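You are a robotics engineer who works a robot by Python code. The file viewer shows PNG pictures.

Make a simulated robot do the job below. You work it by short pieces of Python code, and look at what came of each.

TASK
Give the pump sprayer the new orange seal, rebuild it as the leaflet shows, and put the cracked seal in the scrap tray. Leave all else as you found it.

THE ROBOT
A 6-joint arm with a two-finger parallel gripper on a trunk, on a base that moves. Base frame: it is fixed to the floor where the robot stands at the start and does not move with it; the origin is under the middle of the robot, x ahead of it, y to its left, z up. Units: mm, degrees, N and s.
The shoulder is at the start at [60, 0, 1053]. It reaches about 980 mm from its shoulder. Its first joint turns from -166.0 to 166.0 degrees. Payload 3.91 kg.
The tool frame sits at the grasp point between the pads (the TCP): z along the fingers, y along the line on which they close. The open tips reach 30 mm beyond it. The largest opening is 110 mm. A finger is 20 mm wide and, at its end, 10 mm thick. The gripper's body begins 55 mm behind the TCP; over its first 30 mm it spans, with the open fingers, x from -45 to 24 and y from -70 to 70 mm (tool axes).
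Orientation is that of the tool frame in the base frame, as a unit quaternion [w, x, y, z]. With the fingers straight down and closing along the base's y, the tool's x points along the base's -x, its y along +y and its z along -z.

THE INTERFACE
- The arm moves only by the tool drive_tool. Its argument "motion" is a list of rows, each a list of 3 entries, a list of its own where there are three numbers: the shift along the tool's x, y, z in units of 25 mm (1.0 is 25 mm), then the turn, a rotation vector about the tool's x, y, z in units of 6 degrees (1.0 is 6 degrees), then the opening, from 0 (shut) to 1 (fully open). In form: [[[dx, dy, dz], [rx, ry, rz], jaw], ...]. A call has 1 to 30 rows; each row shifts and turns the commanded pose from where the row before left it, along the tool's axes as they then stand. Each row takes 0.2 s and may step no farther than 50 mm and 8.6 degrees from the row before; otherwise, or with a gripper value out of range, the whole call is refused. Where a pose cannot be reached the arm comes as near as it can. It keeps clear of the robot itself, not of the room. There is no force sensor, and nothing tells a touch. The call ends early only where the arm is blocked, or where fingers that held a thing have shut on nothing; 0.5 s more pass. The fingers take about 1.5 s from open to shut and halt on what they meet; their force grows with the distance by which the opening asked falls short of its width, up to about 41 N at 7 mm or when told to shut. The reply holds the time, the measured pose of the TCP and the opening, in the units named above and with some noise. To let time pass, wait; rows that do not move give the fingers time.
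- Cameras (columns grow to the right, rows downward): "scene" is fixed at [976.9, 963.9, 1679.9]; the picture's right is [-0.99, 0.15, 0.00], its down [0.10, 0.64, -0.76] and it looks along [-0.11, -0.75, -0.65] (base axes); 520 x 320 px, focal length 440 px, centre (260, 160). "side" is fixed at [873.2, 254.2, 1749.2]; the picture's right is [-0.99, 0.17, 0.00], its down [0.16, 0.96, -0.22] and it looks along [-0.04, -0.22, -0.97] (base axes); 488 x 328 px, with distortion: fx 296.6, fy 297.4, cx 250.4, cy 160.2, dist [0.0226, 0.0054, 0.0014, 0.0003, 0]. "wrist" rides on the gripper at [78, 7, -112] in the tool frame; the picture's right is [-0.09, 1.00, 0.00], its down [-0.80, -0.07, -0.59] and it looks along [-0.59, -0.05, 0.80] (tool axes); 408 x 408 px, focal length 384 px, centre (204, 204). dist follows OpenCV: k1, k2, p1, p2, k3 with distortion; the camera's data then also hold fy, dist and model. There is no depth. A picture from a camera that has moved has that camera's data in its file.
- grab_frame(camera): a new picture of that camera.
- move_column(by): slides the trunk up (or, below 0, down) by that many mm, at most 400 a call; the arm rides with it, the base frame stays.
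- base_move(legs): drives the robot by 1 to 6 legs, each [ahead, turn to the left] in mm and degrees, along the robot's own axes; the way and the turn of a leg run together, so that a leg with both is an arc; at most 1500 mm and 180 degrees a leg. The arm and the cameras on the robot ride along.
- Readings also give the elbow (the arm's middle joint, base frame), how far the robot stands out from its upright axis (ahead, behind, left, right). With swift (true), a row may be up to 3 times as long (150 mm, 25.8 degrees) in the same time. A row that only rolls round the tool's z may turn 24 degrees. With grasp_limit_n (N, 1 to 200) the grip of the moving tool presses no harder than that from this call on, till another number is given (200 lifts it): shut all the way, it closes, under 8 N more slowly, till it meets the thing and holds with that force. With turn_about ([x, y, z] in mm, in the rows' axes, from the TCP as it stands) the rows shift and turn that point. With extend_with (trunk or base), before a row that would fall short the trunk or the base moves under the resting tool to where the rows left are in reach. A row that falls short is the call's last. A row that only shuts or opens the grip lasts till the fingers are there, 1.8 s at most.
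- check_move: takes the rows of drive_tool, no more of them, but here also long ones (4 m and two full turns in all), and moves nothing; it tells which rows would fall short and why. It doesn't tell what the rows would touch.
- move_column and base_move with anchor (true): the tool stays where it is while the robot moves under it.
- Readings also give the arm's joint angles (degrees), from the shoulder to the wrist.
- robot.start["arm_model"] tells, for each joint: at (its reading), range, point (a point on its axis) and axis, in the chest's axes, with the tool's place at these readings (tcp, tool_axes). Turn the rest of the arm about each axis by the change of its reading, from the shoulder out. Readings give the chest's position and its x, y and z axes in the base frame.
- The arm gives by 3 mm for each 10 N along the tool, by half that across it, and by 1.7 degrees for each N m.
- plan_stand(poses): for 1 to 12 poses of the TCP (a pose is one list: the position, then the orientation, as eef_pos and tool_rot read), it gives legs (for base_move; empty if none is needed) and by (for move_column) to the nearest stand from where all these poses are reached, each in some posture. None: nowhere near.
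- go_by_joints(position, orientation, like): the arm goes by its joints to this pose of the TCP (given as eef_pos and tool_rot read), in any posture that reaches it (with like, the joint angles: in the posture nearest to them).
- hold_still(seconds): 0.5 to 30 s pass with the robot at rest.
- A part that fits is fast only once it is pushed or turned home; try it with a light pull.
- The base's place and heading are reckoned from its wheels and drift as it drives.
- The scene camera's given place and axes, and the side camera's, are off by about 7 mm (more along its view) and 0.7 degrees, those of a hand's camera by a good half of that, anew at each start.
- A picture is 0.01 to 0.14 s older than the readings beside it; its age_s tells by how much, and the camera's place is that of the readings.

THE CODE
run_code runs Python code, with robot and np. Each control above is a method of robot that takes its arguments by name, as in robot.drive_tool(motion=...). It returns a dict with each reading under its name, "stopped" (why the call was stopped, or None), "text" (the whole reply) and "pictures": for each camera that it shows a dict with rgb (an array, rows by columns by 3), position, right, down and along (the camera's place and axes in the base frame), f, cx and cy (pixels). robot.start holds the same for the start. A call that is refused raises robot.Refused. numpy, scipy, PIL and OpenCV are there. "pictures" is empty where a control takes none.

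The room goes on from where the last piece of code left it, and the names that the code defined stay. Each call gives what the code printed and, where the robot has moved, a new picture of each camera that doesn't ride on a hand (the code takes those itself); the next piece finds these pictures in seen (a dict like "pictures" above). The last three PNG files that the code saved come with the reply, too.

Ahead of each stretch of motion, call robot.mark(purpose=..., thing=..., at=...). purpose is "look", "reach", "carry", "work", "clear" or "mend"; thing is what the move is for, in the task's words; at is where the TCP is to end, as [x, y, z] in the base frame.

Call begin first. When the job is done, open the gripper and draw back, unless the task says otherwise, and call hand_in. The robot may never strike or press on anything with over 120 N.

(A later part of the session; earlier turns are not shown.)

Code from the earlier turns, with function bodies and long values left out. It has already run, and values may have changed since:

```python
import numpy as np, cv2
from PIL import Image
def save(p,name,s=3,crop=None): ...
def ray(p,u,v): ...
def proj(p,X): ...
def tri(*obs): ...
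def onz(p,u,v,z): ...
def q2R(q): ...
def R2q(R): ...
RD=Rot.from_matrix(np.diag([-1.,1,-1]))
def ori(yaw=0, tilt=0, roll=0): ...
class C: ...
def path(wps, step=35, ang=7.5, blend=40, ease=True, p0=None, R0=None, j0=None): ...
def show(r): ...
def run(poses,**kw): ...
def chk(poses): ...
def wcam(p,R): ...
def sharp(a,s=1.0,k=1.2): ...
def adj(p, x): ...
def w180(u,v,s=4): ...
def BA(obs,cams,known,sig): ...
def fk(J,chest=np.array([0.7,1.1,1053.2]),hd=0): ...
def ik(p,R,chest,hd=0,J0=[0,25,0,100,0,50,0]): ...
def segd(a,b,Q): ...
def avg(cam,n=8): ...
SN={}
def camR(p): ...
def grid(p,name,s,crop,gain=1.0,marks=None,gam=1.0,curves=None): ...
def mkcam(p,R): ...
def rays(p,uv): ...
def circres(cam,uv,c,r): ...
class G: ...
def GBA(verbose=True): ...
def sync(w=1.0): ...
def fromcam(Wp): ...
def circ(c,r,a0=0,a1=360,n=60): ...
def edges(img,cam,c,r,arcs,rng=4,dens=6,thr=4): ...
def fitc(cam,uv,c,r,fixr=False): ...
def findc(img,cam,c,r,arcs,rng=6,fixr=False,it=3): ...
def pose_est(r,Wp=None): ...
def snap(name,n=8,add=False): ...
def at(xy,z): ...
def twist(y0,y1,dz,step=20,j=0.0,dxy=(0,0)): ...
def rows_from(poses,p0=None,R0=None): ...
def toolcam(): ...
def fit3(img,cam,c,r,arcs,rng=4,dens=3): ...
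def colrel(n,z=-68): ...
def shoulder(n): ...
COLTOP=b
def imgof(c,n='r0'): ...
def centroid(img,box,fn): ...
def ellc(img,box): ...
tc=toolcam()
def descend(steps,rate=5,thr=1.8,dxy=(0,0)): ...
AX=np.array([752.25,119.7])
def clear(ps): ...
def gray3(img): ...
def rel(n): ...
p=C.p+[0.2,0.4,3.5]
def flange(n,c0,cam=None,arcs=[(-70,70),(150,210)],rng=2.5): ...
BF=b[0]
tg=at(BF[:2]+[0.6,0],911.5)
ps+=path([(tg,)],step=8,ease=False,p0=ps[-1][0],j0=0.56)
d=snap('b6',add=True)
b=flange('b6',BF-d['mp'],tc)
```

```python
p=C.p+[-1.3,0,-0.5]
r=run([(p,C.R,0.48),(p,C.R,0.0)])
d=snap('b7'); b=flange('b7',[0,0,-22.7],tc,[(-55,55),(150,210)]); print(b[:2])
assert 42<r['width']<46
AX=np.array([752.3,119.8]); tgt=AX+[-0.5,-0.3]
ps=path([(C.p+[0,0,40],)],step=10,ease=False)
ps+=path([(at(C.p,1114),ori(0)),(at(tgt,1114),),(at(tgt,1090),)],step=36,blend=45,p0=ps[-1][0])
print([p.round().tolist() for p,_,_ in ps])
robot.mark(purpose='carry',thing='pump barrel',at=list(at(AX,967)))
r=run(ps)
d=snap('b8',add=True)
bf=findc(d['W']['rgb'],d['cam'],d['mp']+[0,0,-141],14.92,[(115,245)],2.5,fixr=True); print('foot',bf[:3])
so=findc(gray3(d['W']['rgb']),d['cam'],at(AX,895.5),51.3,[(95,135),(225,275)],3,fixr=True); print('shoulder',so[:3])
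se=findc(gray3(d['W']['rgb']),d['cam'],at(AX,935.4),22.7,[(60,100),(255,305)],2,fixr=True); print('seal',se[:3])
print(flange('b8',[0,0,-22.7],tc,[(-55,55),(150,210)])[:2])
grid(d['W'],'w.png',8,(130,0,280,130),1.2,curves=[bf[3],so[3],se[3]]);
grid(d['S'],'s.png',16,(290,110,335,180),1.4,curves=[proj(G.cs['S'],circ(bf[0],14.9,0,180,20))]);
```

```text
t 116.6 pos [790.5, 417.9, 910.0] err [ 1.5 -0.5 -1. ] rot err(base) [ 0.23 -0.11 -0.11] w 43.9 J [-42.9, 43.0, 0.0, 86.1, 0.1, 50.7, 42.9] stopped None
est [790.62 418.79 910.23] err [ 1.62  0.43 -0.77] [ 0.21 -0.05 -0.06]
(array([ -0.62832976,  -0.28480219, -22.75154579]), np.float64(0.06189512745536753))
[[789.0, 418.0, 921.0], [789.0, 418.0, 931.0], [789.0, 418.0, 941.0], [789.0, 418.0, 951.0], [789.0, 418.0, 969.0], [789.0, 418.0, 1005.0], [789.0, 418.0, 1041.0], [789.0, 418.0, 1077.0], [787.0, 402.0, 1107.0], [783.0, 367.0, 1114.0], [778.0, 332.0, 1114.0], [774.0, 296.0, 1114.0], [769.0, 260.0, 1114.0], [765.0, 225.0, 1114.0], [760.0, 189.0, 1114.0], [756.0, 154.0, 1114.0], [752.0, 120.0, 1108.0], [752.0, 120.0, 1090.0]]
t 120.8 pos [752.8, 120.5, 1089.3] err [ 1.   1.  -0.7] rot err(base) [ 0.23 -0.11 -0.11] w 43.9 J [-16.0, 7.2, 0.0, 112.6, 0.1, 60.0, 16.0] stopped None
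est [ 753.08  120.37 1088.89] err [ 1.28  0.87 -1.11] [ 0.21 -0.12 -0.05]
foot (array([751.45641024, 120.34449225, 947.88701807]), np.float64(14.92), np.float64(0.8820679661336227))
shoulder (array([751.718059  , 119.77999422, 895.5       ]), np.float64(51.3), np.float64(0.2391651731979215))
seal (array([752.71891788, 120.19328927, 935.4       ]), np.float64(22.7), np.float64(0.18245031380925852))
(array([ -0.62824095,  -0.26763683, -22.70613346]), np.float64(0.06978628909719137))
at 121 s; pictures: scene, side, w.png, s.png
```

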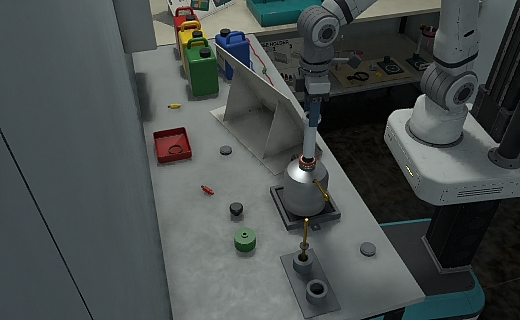

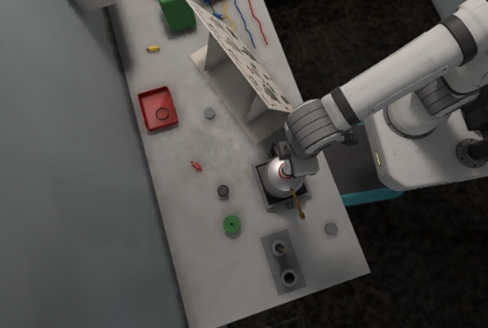

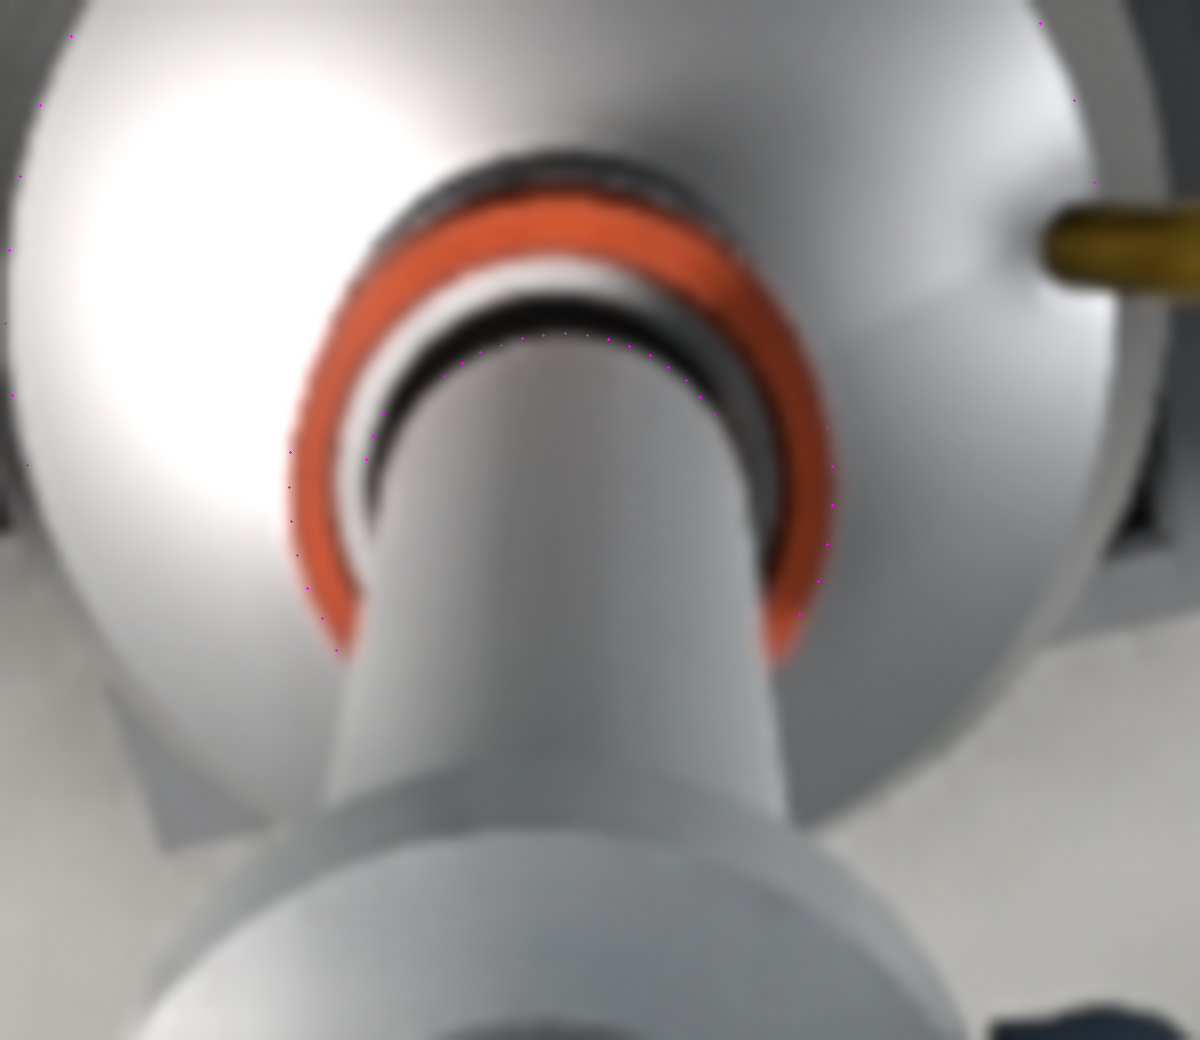

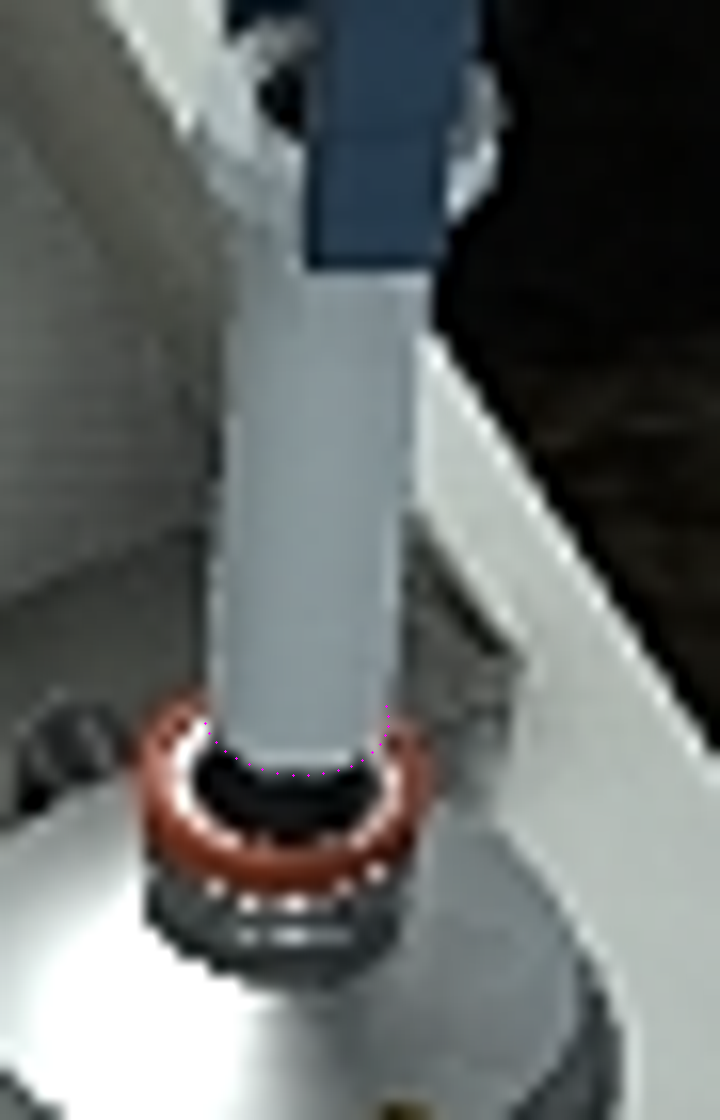

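```python
ps=[(C.p+[0.6,-0.8,-5],C.R,0.0)]
ps+=path([(C.p+[0.6,-0.8,-20],)],step=4,ease=False,p0=ps[-1][0])
r=run(ps)
d=snap('b9'); f=flange('b9',[-.6,0,-22.7],tc,[(-55,55),(150,210)]); print(f[:2])
if d['mp'][2]-C.p[2]<1.3 and abs(f[0][2]+22.7)<1:
    dxy=AX+[0.6,0.25]-d['mp'][:2]; print(dxy)
    ps=path([(at(C.p[:2]+0.7*dxy,976),)],step=16)
    r=run(ps); d=snap('b10'); print(flange('b10',[-.6,0,-22.7],tc,[(-55,55),(150,210)])[:2])
grid(d['W'],'w.png',4,(90,0,310,230),1.2);
```

```text
t 122.2 pos [753.7, 118.1, 1069.8] err [ 1.3 -0.6 -0.2] rot err(base) [ 0.34 -0.11 -0.11] w 43.9 J [-15.9, 8.3, 0.0, 114.6, 0.1, 56.9, 15.8] stopped None
est [ 753.35  119.05 1069.08] err [ 0.95  0.35 -0.92] [ 0.19 -0.1  -0.04]
(array([ -0.75237549,  -0.24703806, -22.50076762]), np.float64(0.09596844562285974))
[-0.45136948  1.00327184]
t 124.0 pos [753.9, 120.1, 975.7] err [ 1.8  0.7 -0.3] rot err(base) [ 0.46  0.   -0.11] w 43.9 J [-15.8, 16.2, 0.0, 121.1, 0.4, 42.6, 15.6] stopped None
est [753.02 119.56 975.28] err [ 0.93  0.16 -0.72] [ 0.35  0.08 -0.11]
(array([ -1.03678378,  -0.21340245, -22.0634201 ]), np.float64(0.12279526632997416))
at 124 s; pictures: scene, side, w.png
```

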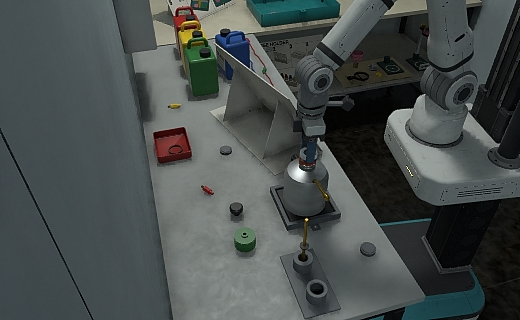

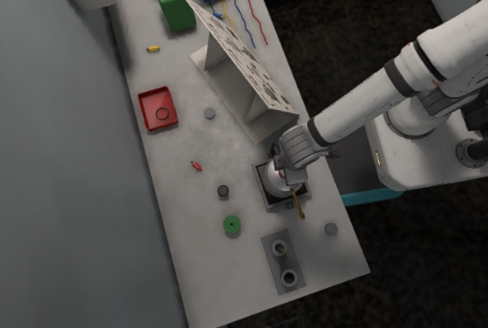

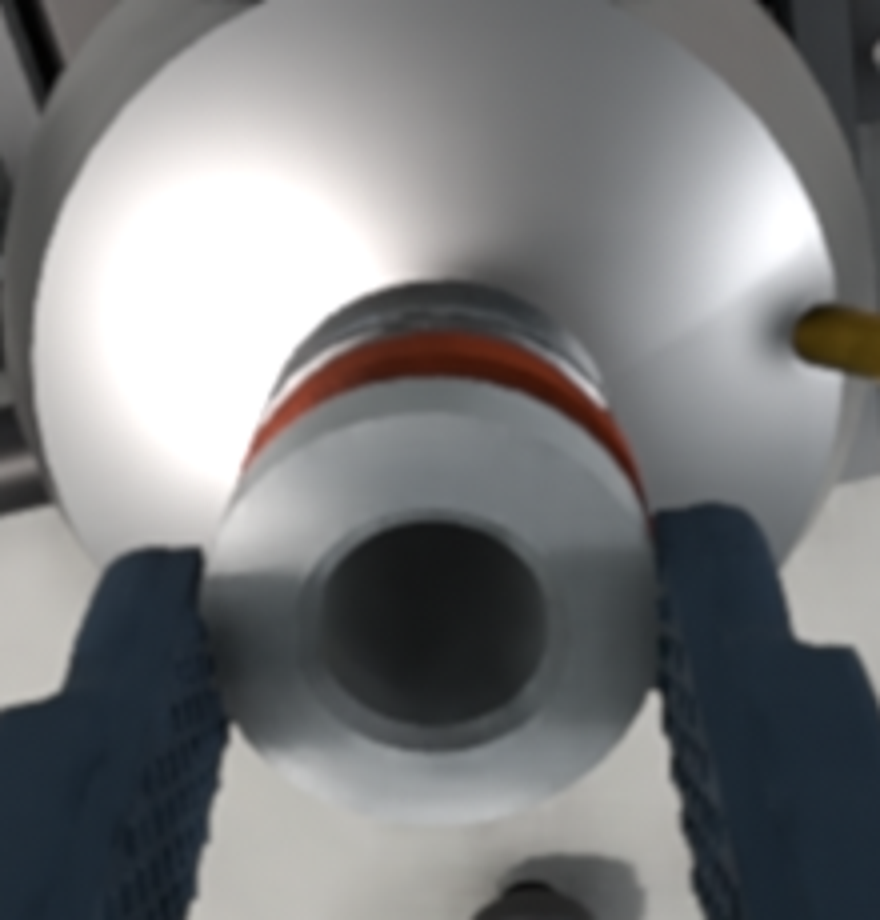

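```python
robot.mark(purpose='work',thing='pump barrel',at=list(at(AX,967)))
r=run(path([(C.p+[0,0.3,-12.5],)],step=3.2,ease=False))
d=snap('b11')
def relb(n,c0):
    dd=SN[n]; img=gray3(dd['W']['rgb'])
    s3=fit3(img,tc,at(AX-dd['mp'][:2],895.5-dd['mp'][2]),51.3,[(100,150),(210,260)],3)
    f=flange(n,c0,tc,[(-55,55),(150,210)],2)
    print(n,'shoulder',s3[0].round(2),round(s3[1],2),'flange',f[0].round(2),round(f[1],2),'diff',(f[0]-s3[0]).round(2))
relb('b0',[.4,.5,-22.5]); relb('b11',[-.8,-.2,-22.3])
Image.fromarray(np.hstack([grid(SN[n]['W'],None,4,(100,30,300,230),1.3) for n in ['b0','b11']])).save('w.png')
```

```text
t 124.9 pos [753.0, 119.0, 966.3] err [ 0.9 -0.7  2.8] rot err(base) [ 0.34 -0.11 -0.11] w 43.9 J [-15.8, 17.2, 0.0, 121.5, 0.4, 41.1, 15.6] stopped None
est [752.63 119.41 966.26] err [ 0.54 -0.29  2.76] [ 0.33 -0.09 -0.08]
b0 shoulder [ -0.11   0.   -70.29] 0.07 flange [  0.45   0.58 -23.11] 0.11 diff [ 0.56  0.58 47.19]
b11 shoulder [ -0.56  -0.08 -70.27] 0.09 flange [ -1.05  -0.14 -22.05] 0.11 diff [-0.49 -0.06 48.21]
at 125 s; pictures: scene, side, w.png
```

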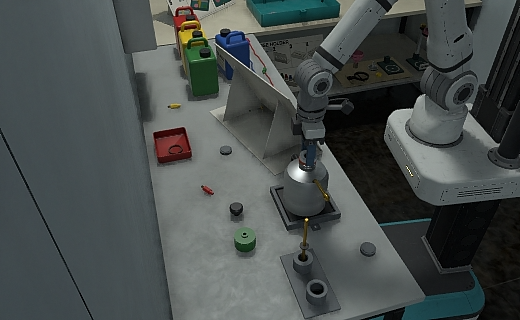

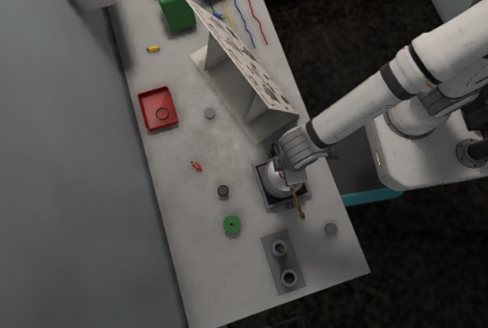

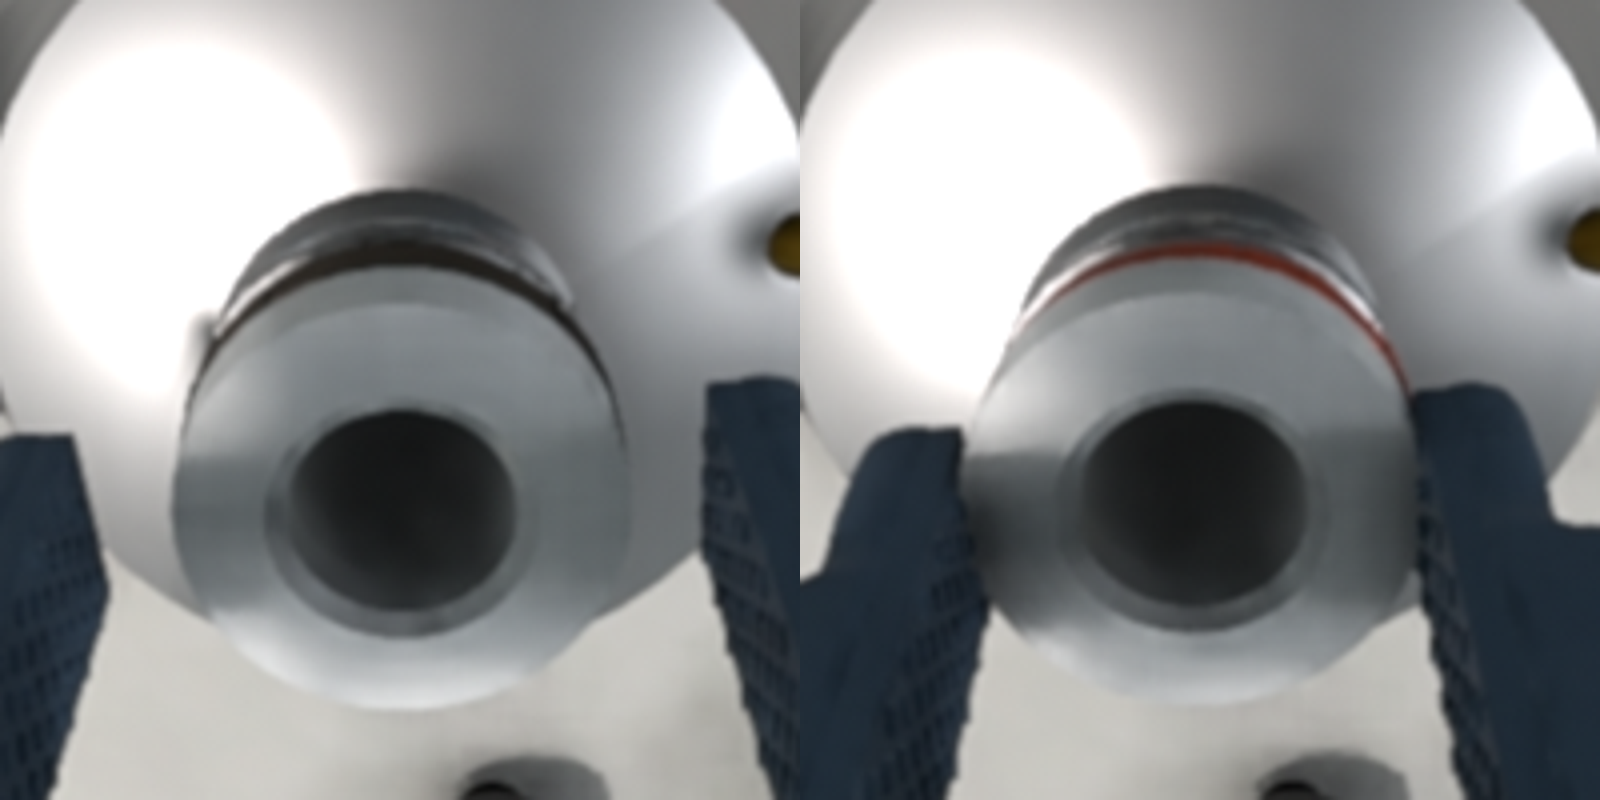

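```python
robot.mark(purpose='clear',thing='pump barrel',at=list(at(AX,967)))
p=C.p+[0.4,0,3]
r=run([(p,C.R,0.0),(p,C.R,0.54)])
d=snap('b12'); relb('b12',[-.8,-.2,-22.3])
u,v=centroid(d['S']['rgb'],(302,215,312,223),lambda a:np.clip(a.mean(2)-110,0,None)); 
RT_=tri((SN['r7']['cam'],100+294/3,643/3),(G.cs['S'],u,v)); print(u,v,RT_)
tg=np.array([802.3,329.0,926.3])
ps=path([(at(C.p,1005),ori(0),0.54),(at(tg,1005),ori(0),0.27),(at(tg,950),)],step=34,blend=25)
ps+=path([(tg,)],step=12,ease=False,p0=ps[-1][0],j0=0.27)
print([p.round().tolist() for p,_,_ in ps])
robot.mark(purpose='reach',thing='pump rod',at=list(tg))
r=run(ps)
d=snap('r8',add=True)
Image.fromarray(np.hstack([grid(SN[n]['W'],None,4,(120,10,290,250),1.3,curves=[proj(tc,[[0,0,z] for z in np.linspace(9,-150,40)])]) for n in ['r7','r8']])).save('w.png')
```

```text
t 125.6 pos [753.3, 119.6, 964.5] err [ 0.8 -0.1 -2. ] rot err(base) [ 0.34  0.   -0.11] w 59.9 J [-15.9, 17.2, 0.0, 121.5, 0.3, 41.2, 15.7] stopped None
est [752.57 119.74 965.41] err [ 0.08  0.03 -1.09] [ 0.28 -0.01 -0.06]
b12 shoulder [-4.400e-01 -1.000e-02 -6.974e+01] 0.08 flange [ -0.43  -0.4  -22.41] 0.11 diff [ 1.000e-02 -3.900e-01  4.732e+01]
306.602163123888 219.65179323906733 (array([800.6, 328.7, 938.3]), [0.2, 0.2])
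[[752.0, 120.0, 983.0], [757.0, 137.0, 1005.0], [764.0, 168.0, 1005.0], [772.0, 200.0, 1005.0], [779.0, 231.0, 1005.0], [787.0, 263.0, 1005.0], [794.0, 294.0, 1005.0], [801.0, 324.0, 998.0], [802.0, 329.0, 966.0], [802.0, 329.0, 950.0], [802.0, 329.0, 938.0], [802.0, 329.0, 926.0]]
t 128.4 pos [802.2, 329.9, 923.1] err [-0.1  0.9 -3.2] rot err(base) [ 0.   -0.11 -0.11] w 29.7 J [-35.6, 36.4, 0.0, 96.4, -0.1, 47.1, 35.7] stopped None
est [801.64 330.5  923.77] err [-0.66  1.5  -2.53] [ 0.02 -0.08 -0.07]
at 128 s; pictures: scene, side, w.png
```

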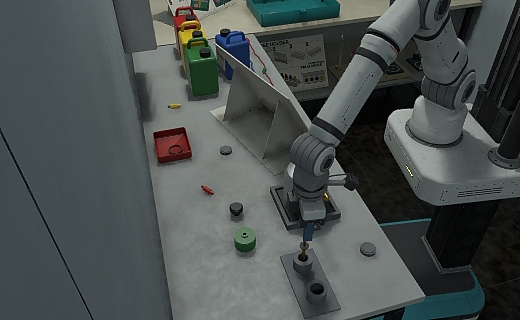

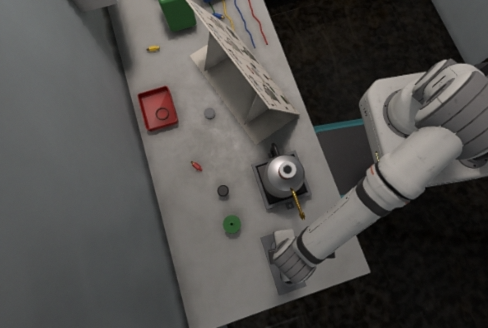

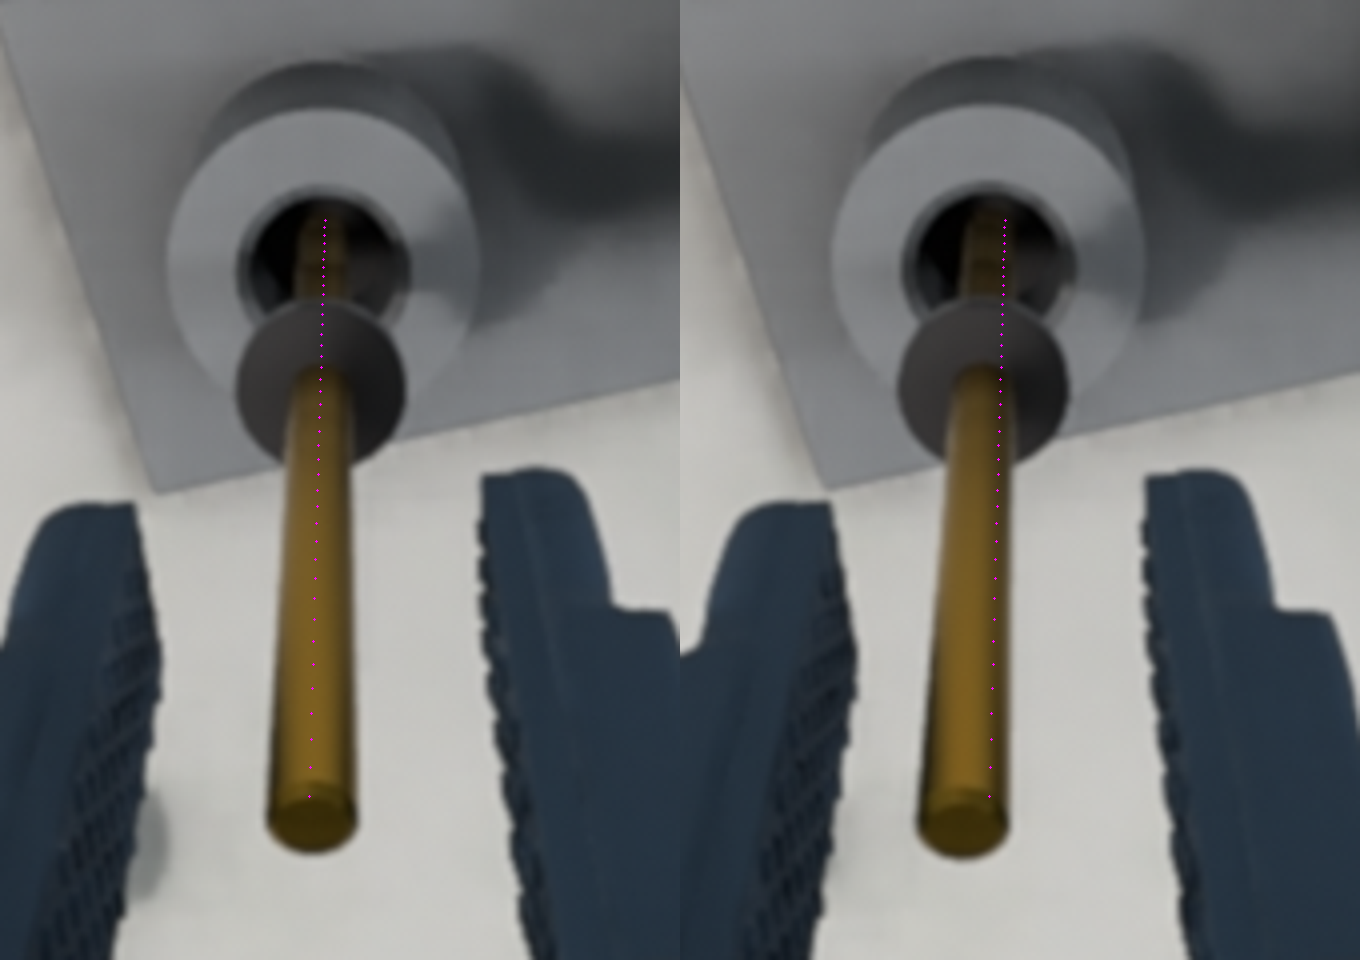

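```python
p=C.p+[0,-1.8,1.2]
r=run([(p,C.R,0.17),(p,C.R,0.0)])
d=snap('r9'); ZR=d['mp'][2]-925.7; print('grip offset',ZR)
assert 5<r['width']<9
BX=AX+[-0.2,-0.4]; tgt=BX+[-0.8,-0.6]
ps=path([(C.p+[0,0,40],)],step=10,ease=False)
ps+=path([(at(C.p,1136),ori(0)),(at(tgt,1136),),(at(tgt,1114),)],step=36,blend=50,p0=ps[-1][0])
print([p.round().tolist() for p,_,_ in ps])
robot.mark(purpose='carry',thing='pump rod',at=list(at(AX,986)))
r=run(ps)
d=snap('r10',add=True)
def piston(n):
    dd=SN[n]; img=dd['W']['rgb']
    a=findc(img,dd['cam'],dd['mp']+dd['mR'].apply([0,0,148+ZR]),10.85,[(30,100),(260,330)],2,fixr=True)
    b=findc(img,dd['cam'],dd['mp']+dd['mR'].apply([0,0,80.3+ZR]),10.9,[(30,120),(240,330)],3,fixr=True)
    f=findc(gray3(img),dd['cam'],at(BX,944.6),22.7,[(30,95),(150,210),(290,330)],2,fixr=True)
    print('piston',a[0].round(2),round(a[2],2),'disc',b[0].round(2),round(b[2],2),'flange',f[0].round(2),round(f[2],2))
    grid(dd['W'],'w.png',8,(130,0,280,140),1.1,curves=[a[3],b[3],f[3]])
    grid(dd['S'],'s.png',16,(290,105,335,175),1.4,curves=[proj(G.cs['S'],circ(a[0],10.85,0,360,20))])
    return a[0],b[0],f[0]
a,b,f=piston('r10')
```

```text
t 129.3 pos [802.3, 328.0, 926.1] err [ 0.   0.8 -1.4] rot err(base) [ 0.   -0.11 -0.11] w 6.8 J [-35.5, 36.1, 0.0, 96.7, -0.1, 47.2, 35.6] stopped None
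est [801.61 328.54 925.56] err [-0.69  1.34 -1.94] [-0.02 -0.09 -0.1 ]
grip offset -0.14350848273920747
[[802.0, 327.0, 938.0], [802.0, 327.0, 948.0], [802.0, 327.0, 958.0], [802.0, 327.0, 968.0], [802.0, 327.0, 985.0], [802.0, 327.0, 1020.0], [802.0, 327.0, 1054.0], [802.0, 327.0, 1089.0], [800.0, 317.0, 1121.0], [792.0, 287.0, 1136.0], [784.0, 253.0, 1136.0], [776.0, 219.0, 1136.0], [768.0, 186.0, 1136.0], [759.0, 152.0, 1136.0], [752.0, 120.0, 1131.0], [751.0, 119.0, 1114.0]]
t 133.0 pos [751.3, 120.2, 1116.0] err [0.  1.4 2. ] rot err(base) [ 0.   -0.11 -0.11] w 6.8 J [-16.2, 5.5, 0.0, 110.3, 0.0, 64.1, 16.3] stopped None
est [ 751.12  120.83 1115.46] err [-0.18  2.03  1.46] [ 0.03 -0.1  -0.08]
piston [751.92 120.71 967.6 ] 0.24 disc [ 751.98  120.69 1035.3 ] 0.2 flange [751.39 119.19 944.6 ] 0.21
at 133 s; pictures: scene, side, w.png, s.png
```

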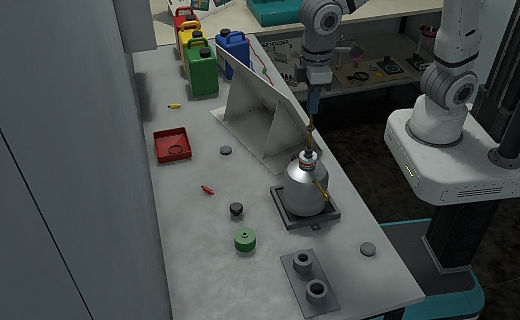

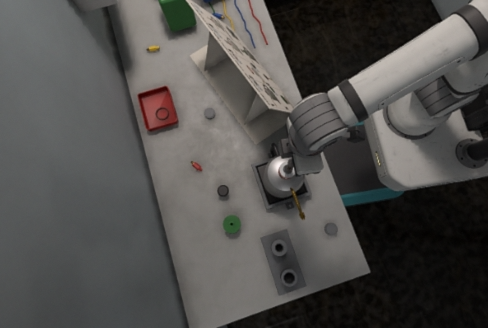

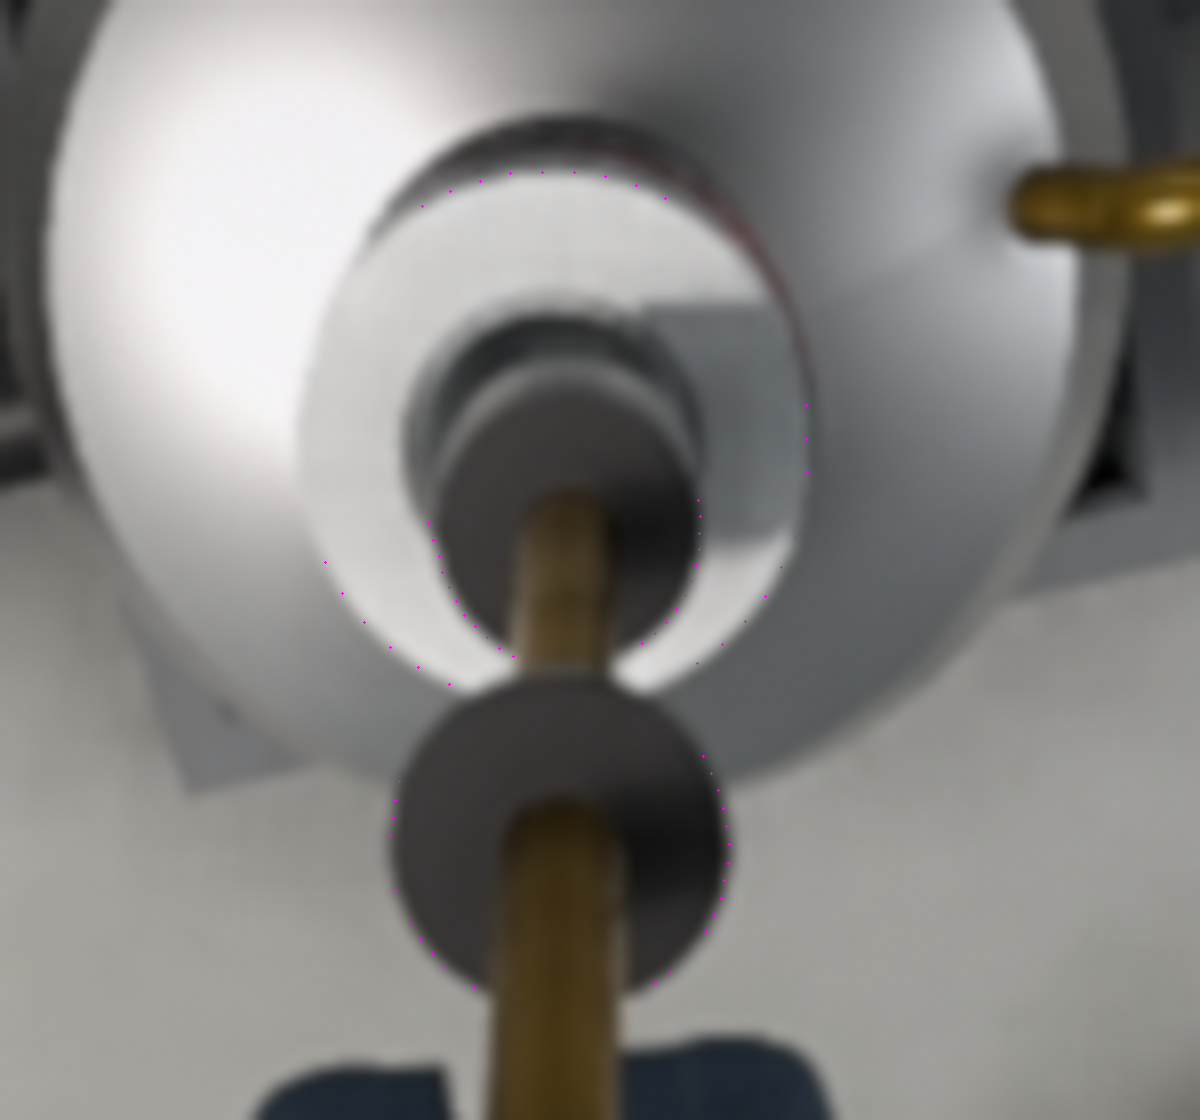

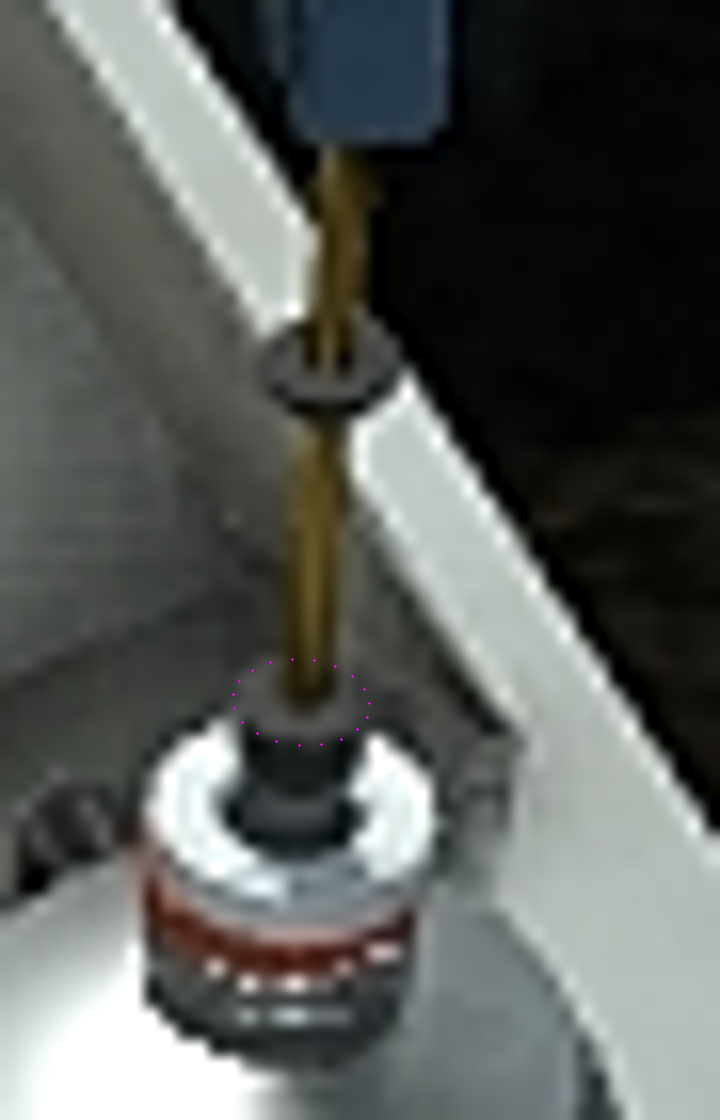

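```python
ps=[(C.p+[-0.3,-1.5,-5],C.R,0.0)]
ps+=path([(C.p+[-0.3,-1.5,-27],)],step=4.5,ease=False,p0=ps[-1][0])
r=run(ps); d=snap('r11')
def disc(n,zf=944.6):
    dd=SN[n]; img=dd['W']['rgb']
    b=findc(img,dd['cam'],dd['mp']+dd['mR'].apply([-.7,0,80.3+ZR]),10.9,[(30,90),(270,330)],2,fixr=True)
    f=findc(gray3(img),dd['cam'],at(BX,zf),22.7,[(30,95),(150,210),(290,330)],2,fixr=True)
    print('disc',b[0].round(2),round(b[2],2),'flange',f[0].round(2),round(f[2],2)); return b[0],f[0]
b,f=disc('r11')
if d['mp'][2]-C.p[2]<3:
    r=run(path([(at(C.p[:2]+0.7*(f-b)[:2],1032),)],step=14)); d=snap('r12'); b,f=disc('r12')
grid(d['W'],'w.png',5,(120,0,290,230),1.1);
```

```text
t 134.6 pos [751.6, 117.9, 1088.0] err [0.6 0.6 1. ] rot err(base) [ 0.   -0.11 -0.11] w 6.8 J [-15.9, 6.9, 0.0, 113.2, 0.0, 59.8, 15.9] stopped None
est [ 751.05  118.02 1087.78] err [0.05 0.72 0.78] [ 0.03 -0.12 -0.05]
disc [ 752.    117.91 1007.63] 0.19 flange [751.95 118.51 944.6 ] 0.16
t 136.1 pos [750.0, 118.3, 1030.7] err [-1.   0.6 -1.3] rot err(base) [ 0.11 -0.34 -0.11] w 6.8 J [-15.9, 10.7, 0.0, 118.3, 0.0, 50.7, 16.0] stopped None
est [ 749.77  118.69 1030.49] err [-1.2   0.97 -1.51] [ 0.12 -0.28 -0.15]
disc [751.48 118.42 950.34] 0.74 flange [751.8 118.9 944.6] 0.24
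at 136 s; pictures: scene, side, w.png
```

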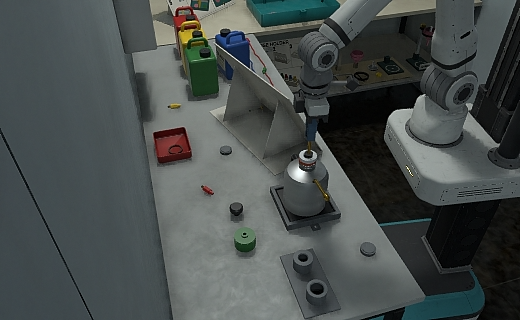

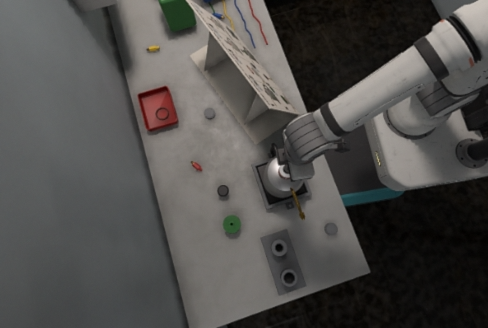

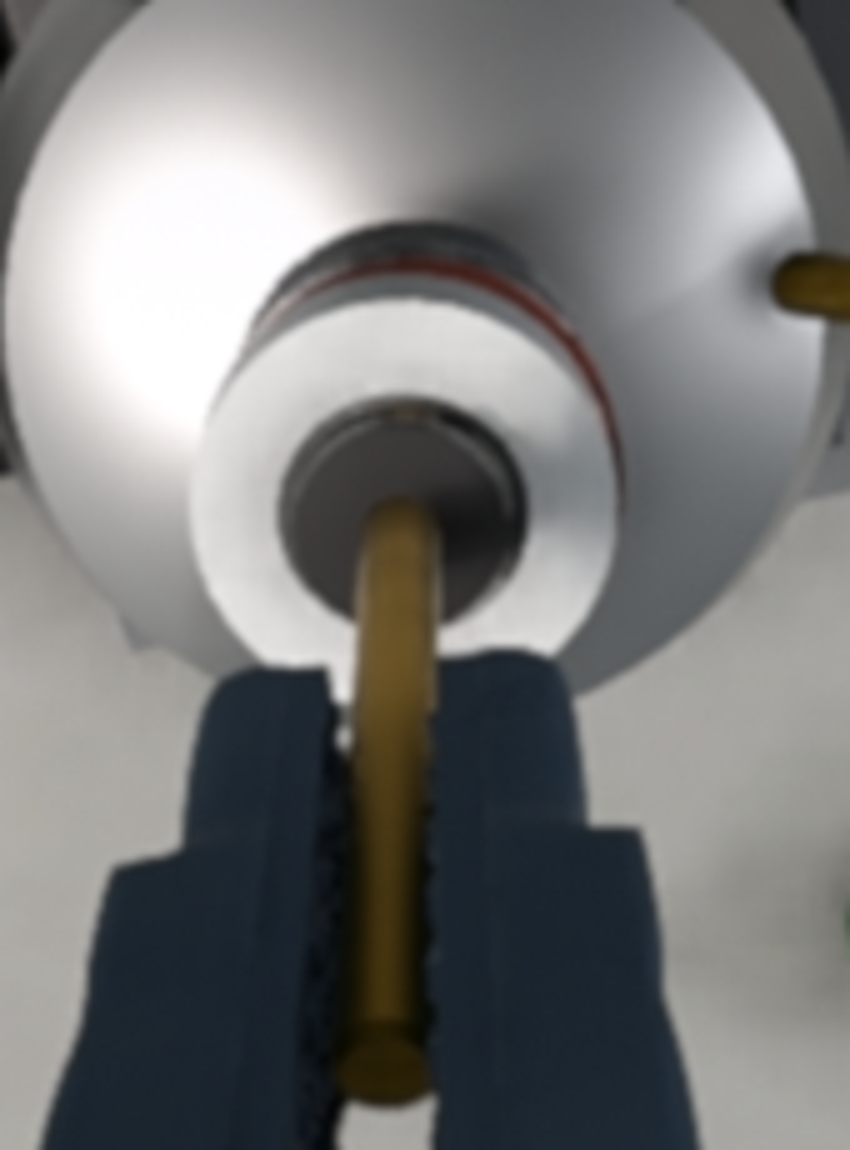

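```python
robot.mark(purpose='work',thing='pump rod',at=list(at(AX,987)))
ps=[(C.p+[0.9,0.6,-2],C.R,0.0)]
ps+=path([(C.p+[1.2,1.2,-14],)],step=4,ease=False,p0=ps[-1][0])
ps+=path([(C.p+[1.2,1.4,-38],)],step=8,ease=False,p0=ps[-1][0])
r=run(ps); d=snap('r13')
if d['mp'][2]-C.p[2]<2.5:
    r=run(path([(C.p+[0,0,983-d['mp'][2]],)],step=3,ease=False)); d=snap('r14')
def relb2(n):
    dd=SN[n]; img=gray3(dd['W']['rgb'])
    s3=findc(img,tc,at(AX-dd['mp'][:2],895.5-dd['mp'][2]),51.3,[(100,150),(210,260)],3,fixr=True)
    f=findc(img,tc,at(AX-dd['mp'][:2],944.0-dd['mp'][2]),22.7,[(60,95),(150,210),(275,300)],2,fixr=True)
    print(n,'shoulder',s3[0].round(2),round(s3[2],2),'flange',f[0].round(2),round(f[2],2),'diff',(f[0]-s3[0]).round(2))
relb2('r1'); relb2(list(SN)[-1])
Image.fromarray(np.hstack([grid(x['W'],None,4,(100,20,300,250),1.2) for x in [SN['r1'],d]])).save('w.png')
```

```text
t 138.3 pos [752.8, 120.0, 993.5] err [ 0.6  0.9 -0.5] rot err(base) [ 0.    0.23 -0.23] w 6.8 J [-16.0, 14.5, 0.0, 120.0, 0.2, 45.6, 15.9] stopped None
est [752.4  120.48 993.88] err [ 0.24  1.36 -0.12] [ 0.08  0.22 -0.15]
t 139.2 pos [753.4, 118.2, 985.5] err [ 1.2 -0.9  2.4] rot err(base) [ 0.    0.   -0.23] w 6.8 J [-15.9, 15.3, 0.0, 120.5, 0.2, 44.3, 15.9] stopped None
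est [752.64 119.02 985.13] err [ 0.48 -0.1   2.01] [ 0.06  0.07 -0.14]
r1 shoulder [ 2.600e-01  7.000e-02 -9.161e+01] 0.16 flange [  0.68   0.43 -43.11] 0.45 diff [ 0.42  0.36 48.5 ]
r14 shoulder [ 3.100e-01  3.000e-02 -8.963e+01] 0.56 flange [  0.8   -0.1  -41.13] 0.57 diff [ 0.49 -0.12 48.5 ]
at 139 s; pictures: scene, side, w.png
```

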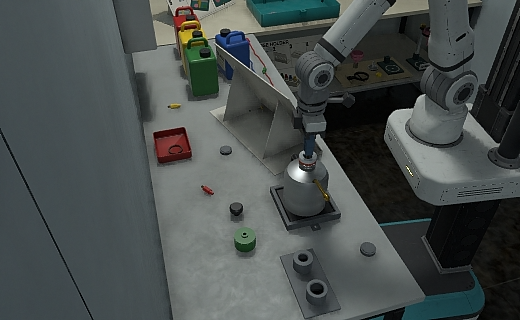

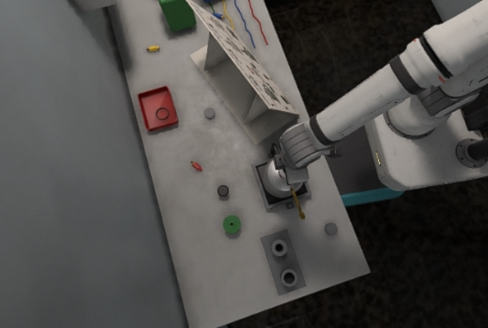

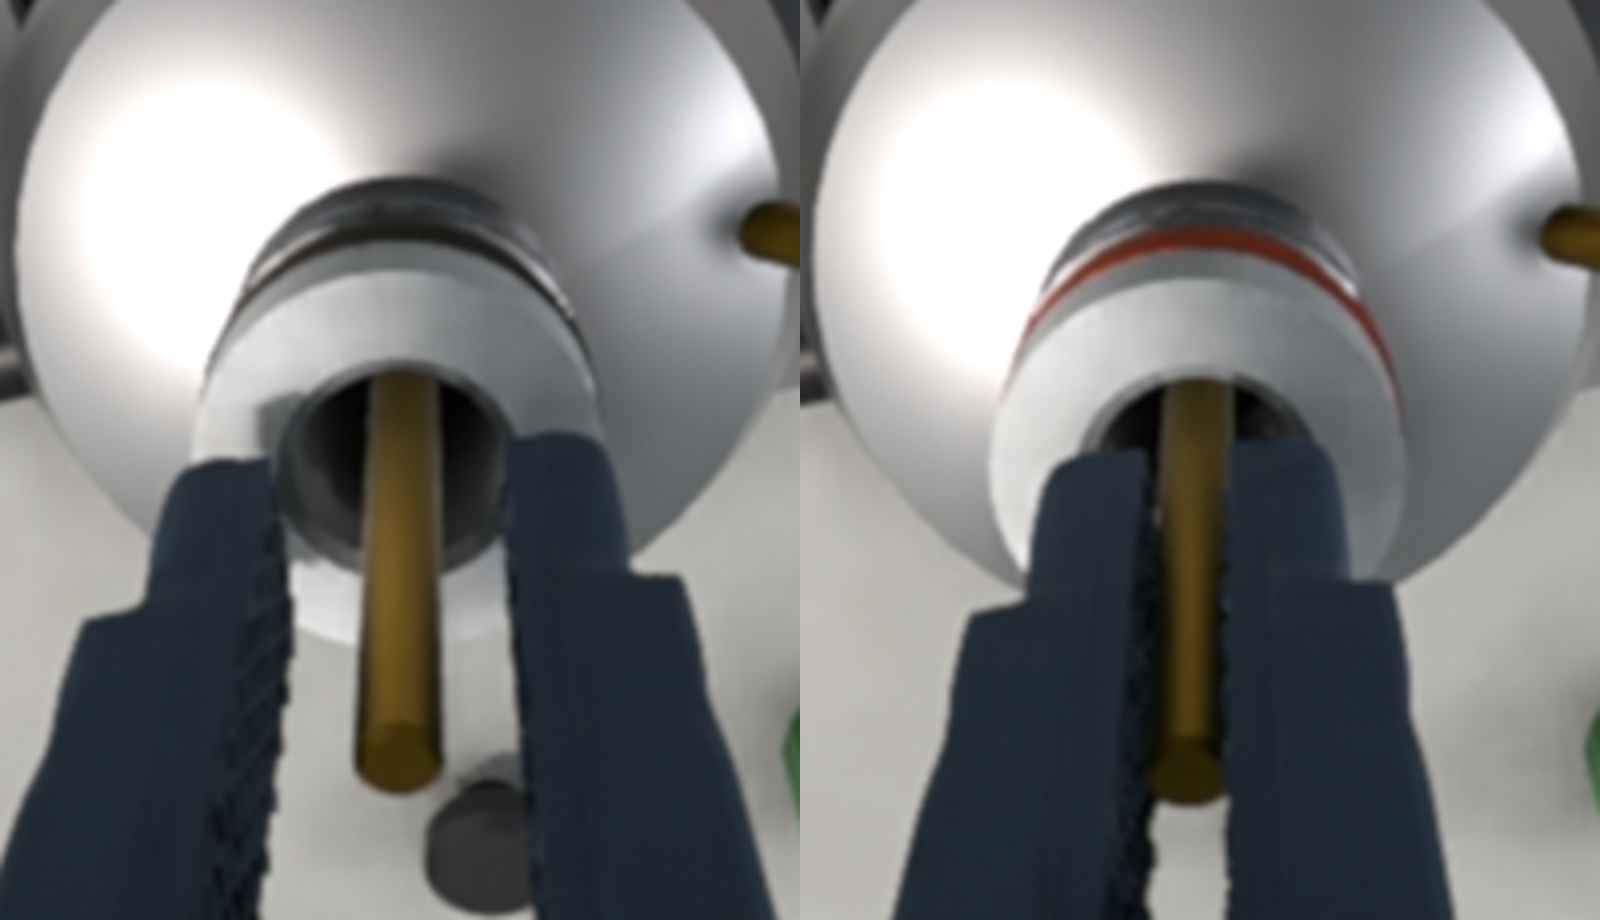

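```python
robot.mark(purpose='clear',thing='pump rod',at=list(at(AX,986)))
p=C.p+[-0.3,0,2]
r=run([(p,C.R,0.0),(p,C.R,0.3)])
d=snap('r15',add=True); relb2('r15')
grid(d['W'],'w0.png',8,(150,130,250,250),1.2)
tg=at(COLTOP,797.6)
ps=path([(at(C.p,1035),ori(3),0.35),(at(C.p,1065),ori(8),0.45),(at(tg,1065),ori(50),0.66),(at(tg,850),ori(92),0.66),(at(tg,815),ori(95),0.66)],step=40,blend=60)
ps+=path([(tg,)],step=10,ease=False,p0=ps[-1][0],R0=ps[-1][1],j0=0.66)
print([p.round().tolist() for p,_,_ in ps])
robot.mark(purpose='reach',thing='collar',at=list(tg))
r=run(ps)
d=snap('d0',add=True)
def collar(n,c0=[0,0,-4]): return fit3(SN[n]['W']['rgb'],tc,c0,26.9,[(-58,58),(150,210)],2.2)
b=collar('d0',(d['mR']*RD.inv()).inv().apply(COLTOP-d['mp'])); print(b[:2]); print(collar('c14')[:2])
grid(d['W'],'w.png',3,(60,0,350,270),1.1,curves=[b[2]]);
Image.fromarray(np.hstack([grid(SN[n]['S'],None,18,(288,130,328,180),1.4) for n in ['c14','d0']])).save('s.png')
```

```text
t 140.1 pos [751.5, 119.3, 984.4] err [-0.4  0.2 -0.7] rot err(base) [ 0.    0.11 -0.11] w 32.9 J [-16.0, 15.2, 0.0, 120.8, 0.2, 44.1, 15.9] stopped None
est [750.94 119.76 984.31] err [-0.92  0.65 -0.81] [ 0.09  0.13 -0.08]
r15 shoulder [  1.2   -0.14 -88.81] 0.12 flange [  1.87  -0.1  -40.31] 0.51 diff [ 0.67  0.05 48.5 ]
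[[752.0, 119.0, 1004.0], [752.0, 119.0, 1041.0], [764.0, 127.0, 1065.0], [795.0, 146.0, 1065.0], [825.0, 165.0, 1065.0], [856.0, 185.0, 1065.0], [886.0, 204.0, 1065.0], [911.0, 220.0, 1059.0], [927.0, 230.0, 1041.0], [934.0, 234.0, 1014.0], [934.0, 235.0, 978.0], [934.0, 235.0, 942.0], [934.0, 235.0, 906.0], [934.0, 235.0, 870.0], [934.0, 235.0, 834.0], [934.0, 235.0, 815.0], [934.0, 235.0, 806.0], [934.0, 235.0, 798.0]]
t 144.1 pos [935.0, 234.1, 795.5] err [ 0.8 -0.4 -2.1] rot err(base) [-0.01  0.32 -0.38] w 73.7 J [-21.4, 56.5, 0.0, 79.6, 0.3, 44.1, -73.5] stopped None
est [934.78 234.45 796.37] err [ 0.61 -0.07 -1.23] [ 0.05  0.31 -0.31]
(array([-0.41380107,  0.49893124, -2.81220913]), np.float64(0.0922308883579353))
(array([ 0.46579839, -0.00464513, -3.91206998]), np.float64(0.0773689123854707))
at 144 s; pictures: scene, side, w0.png, w.png, s.png
```

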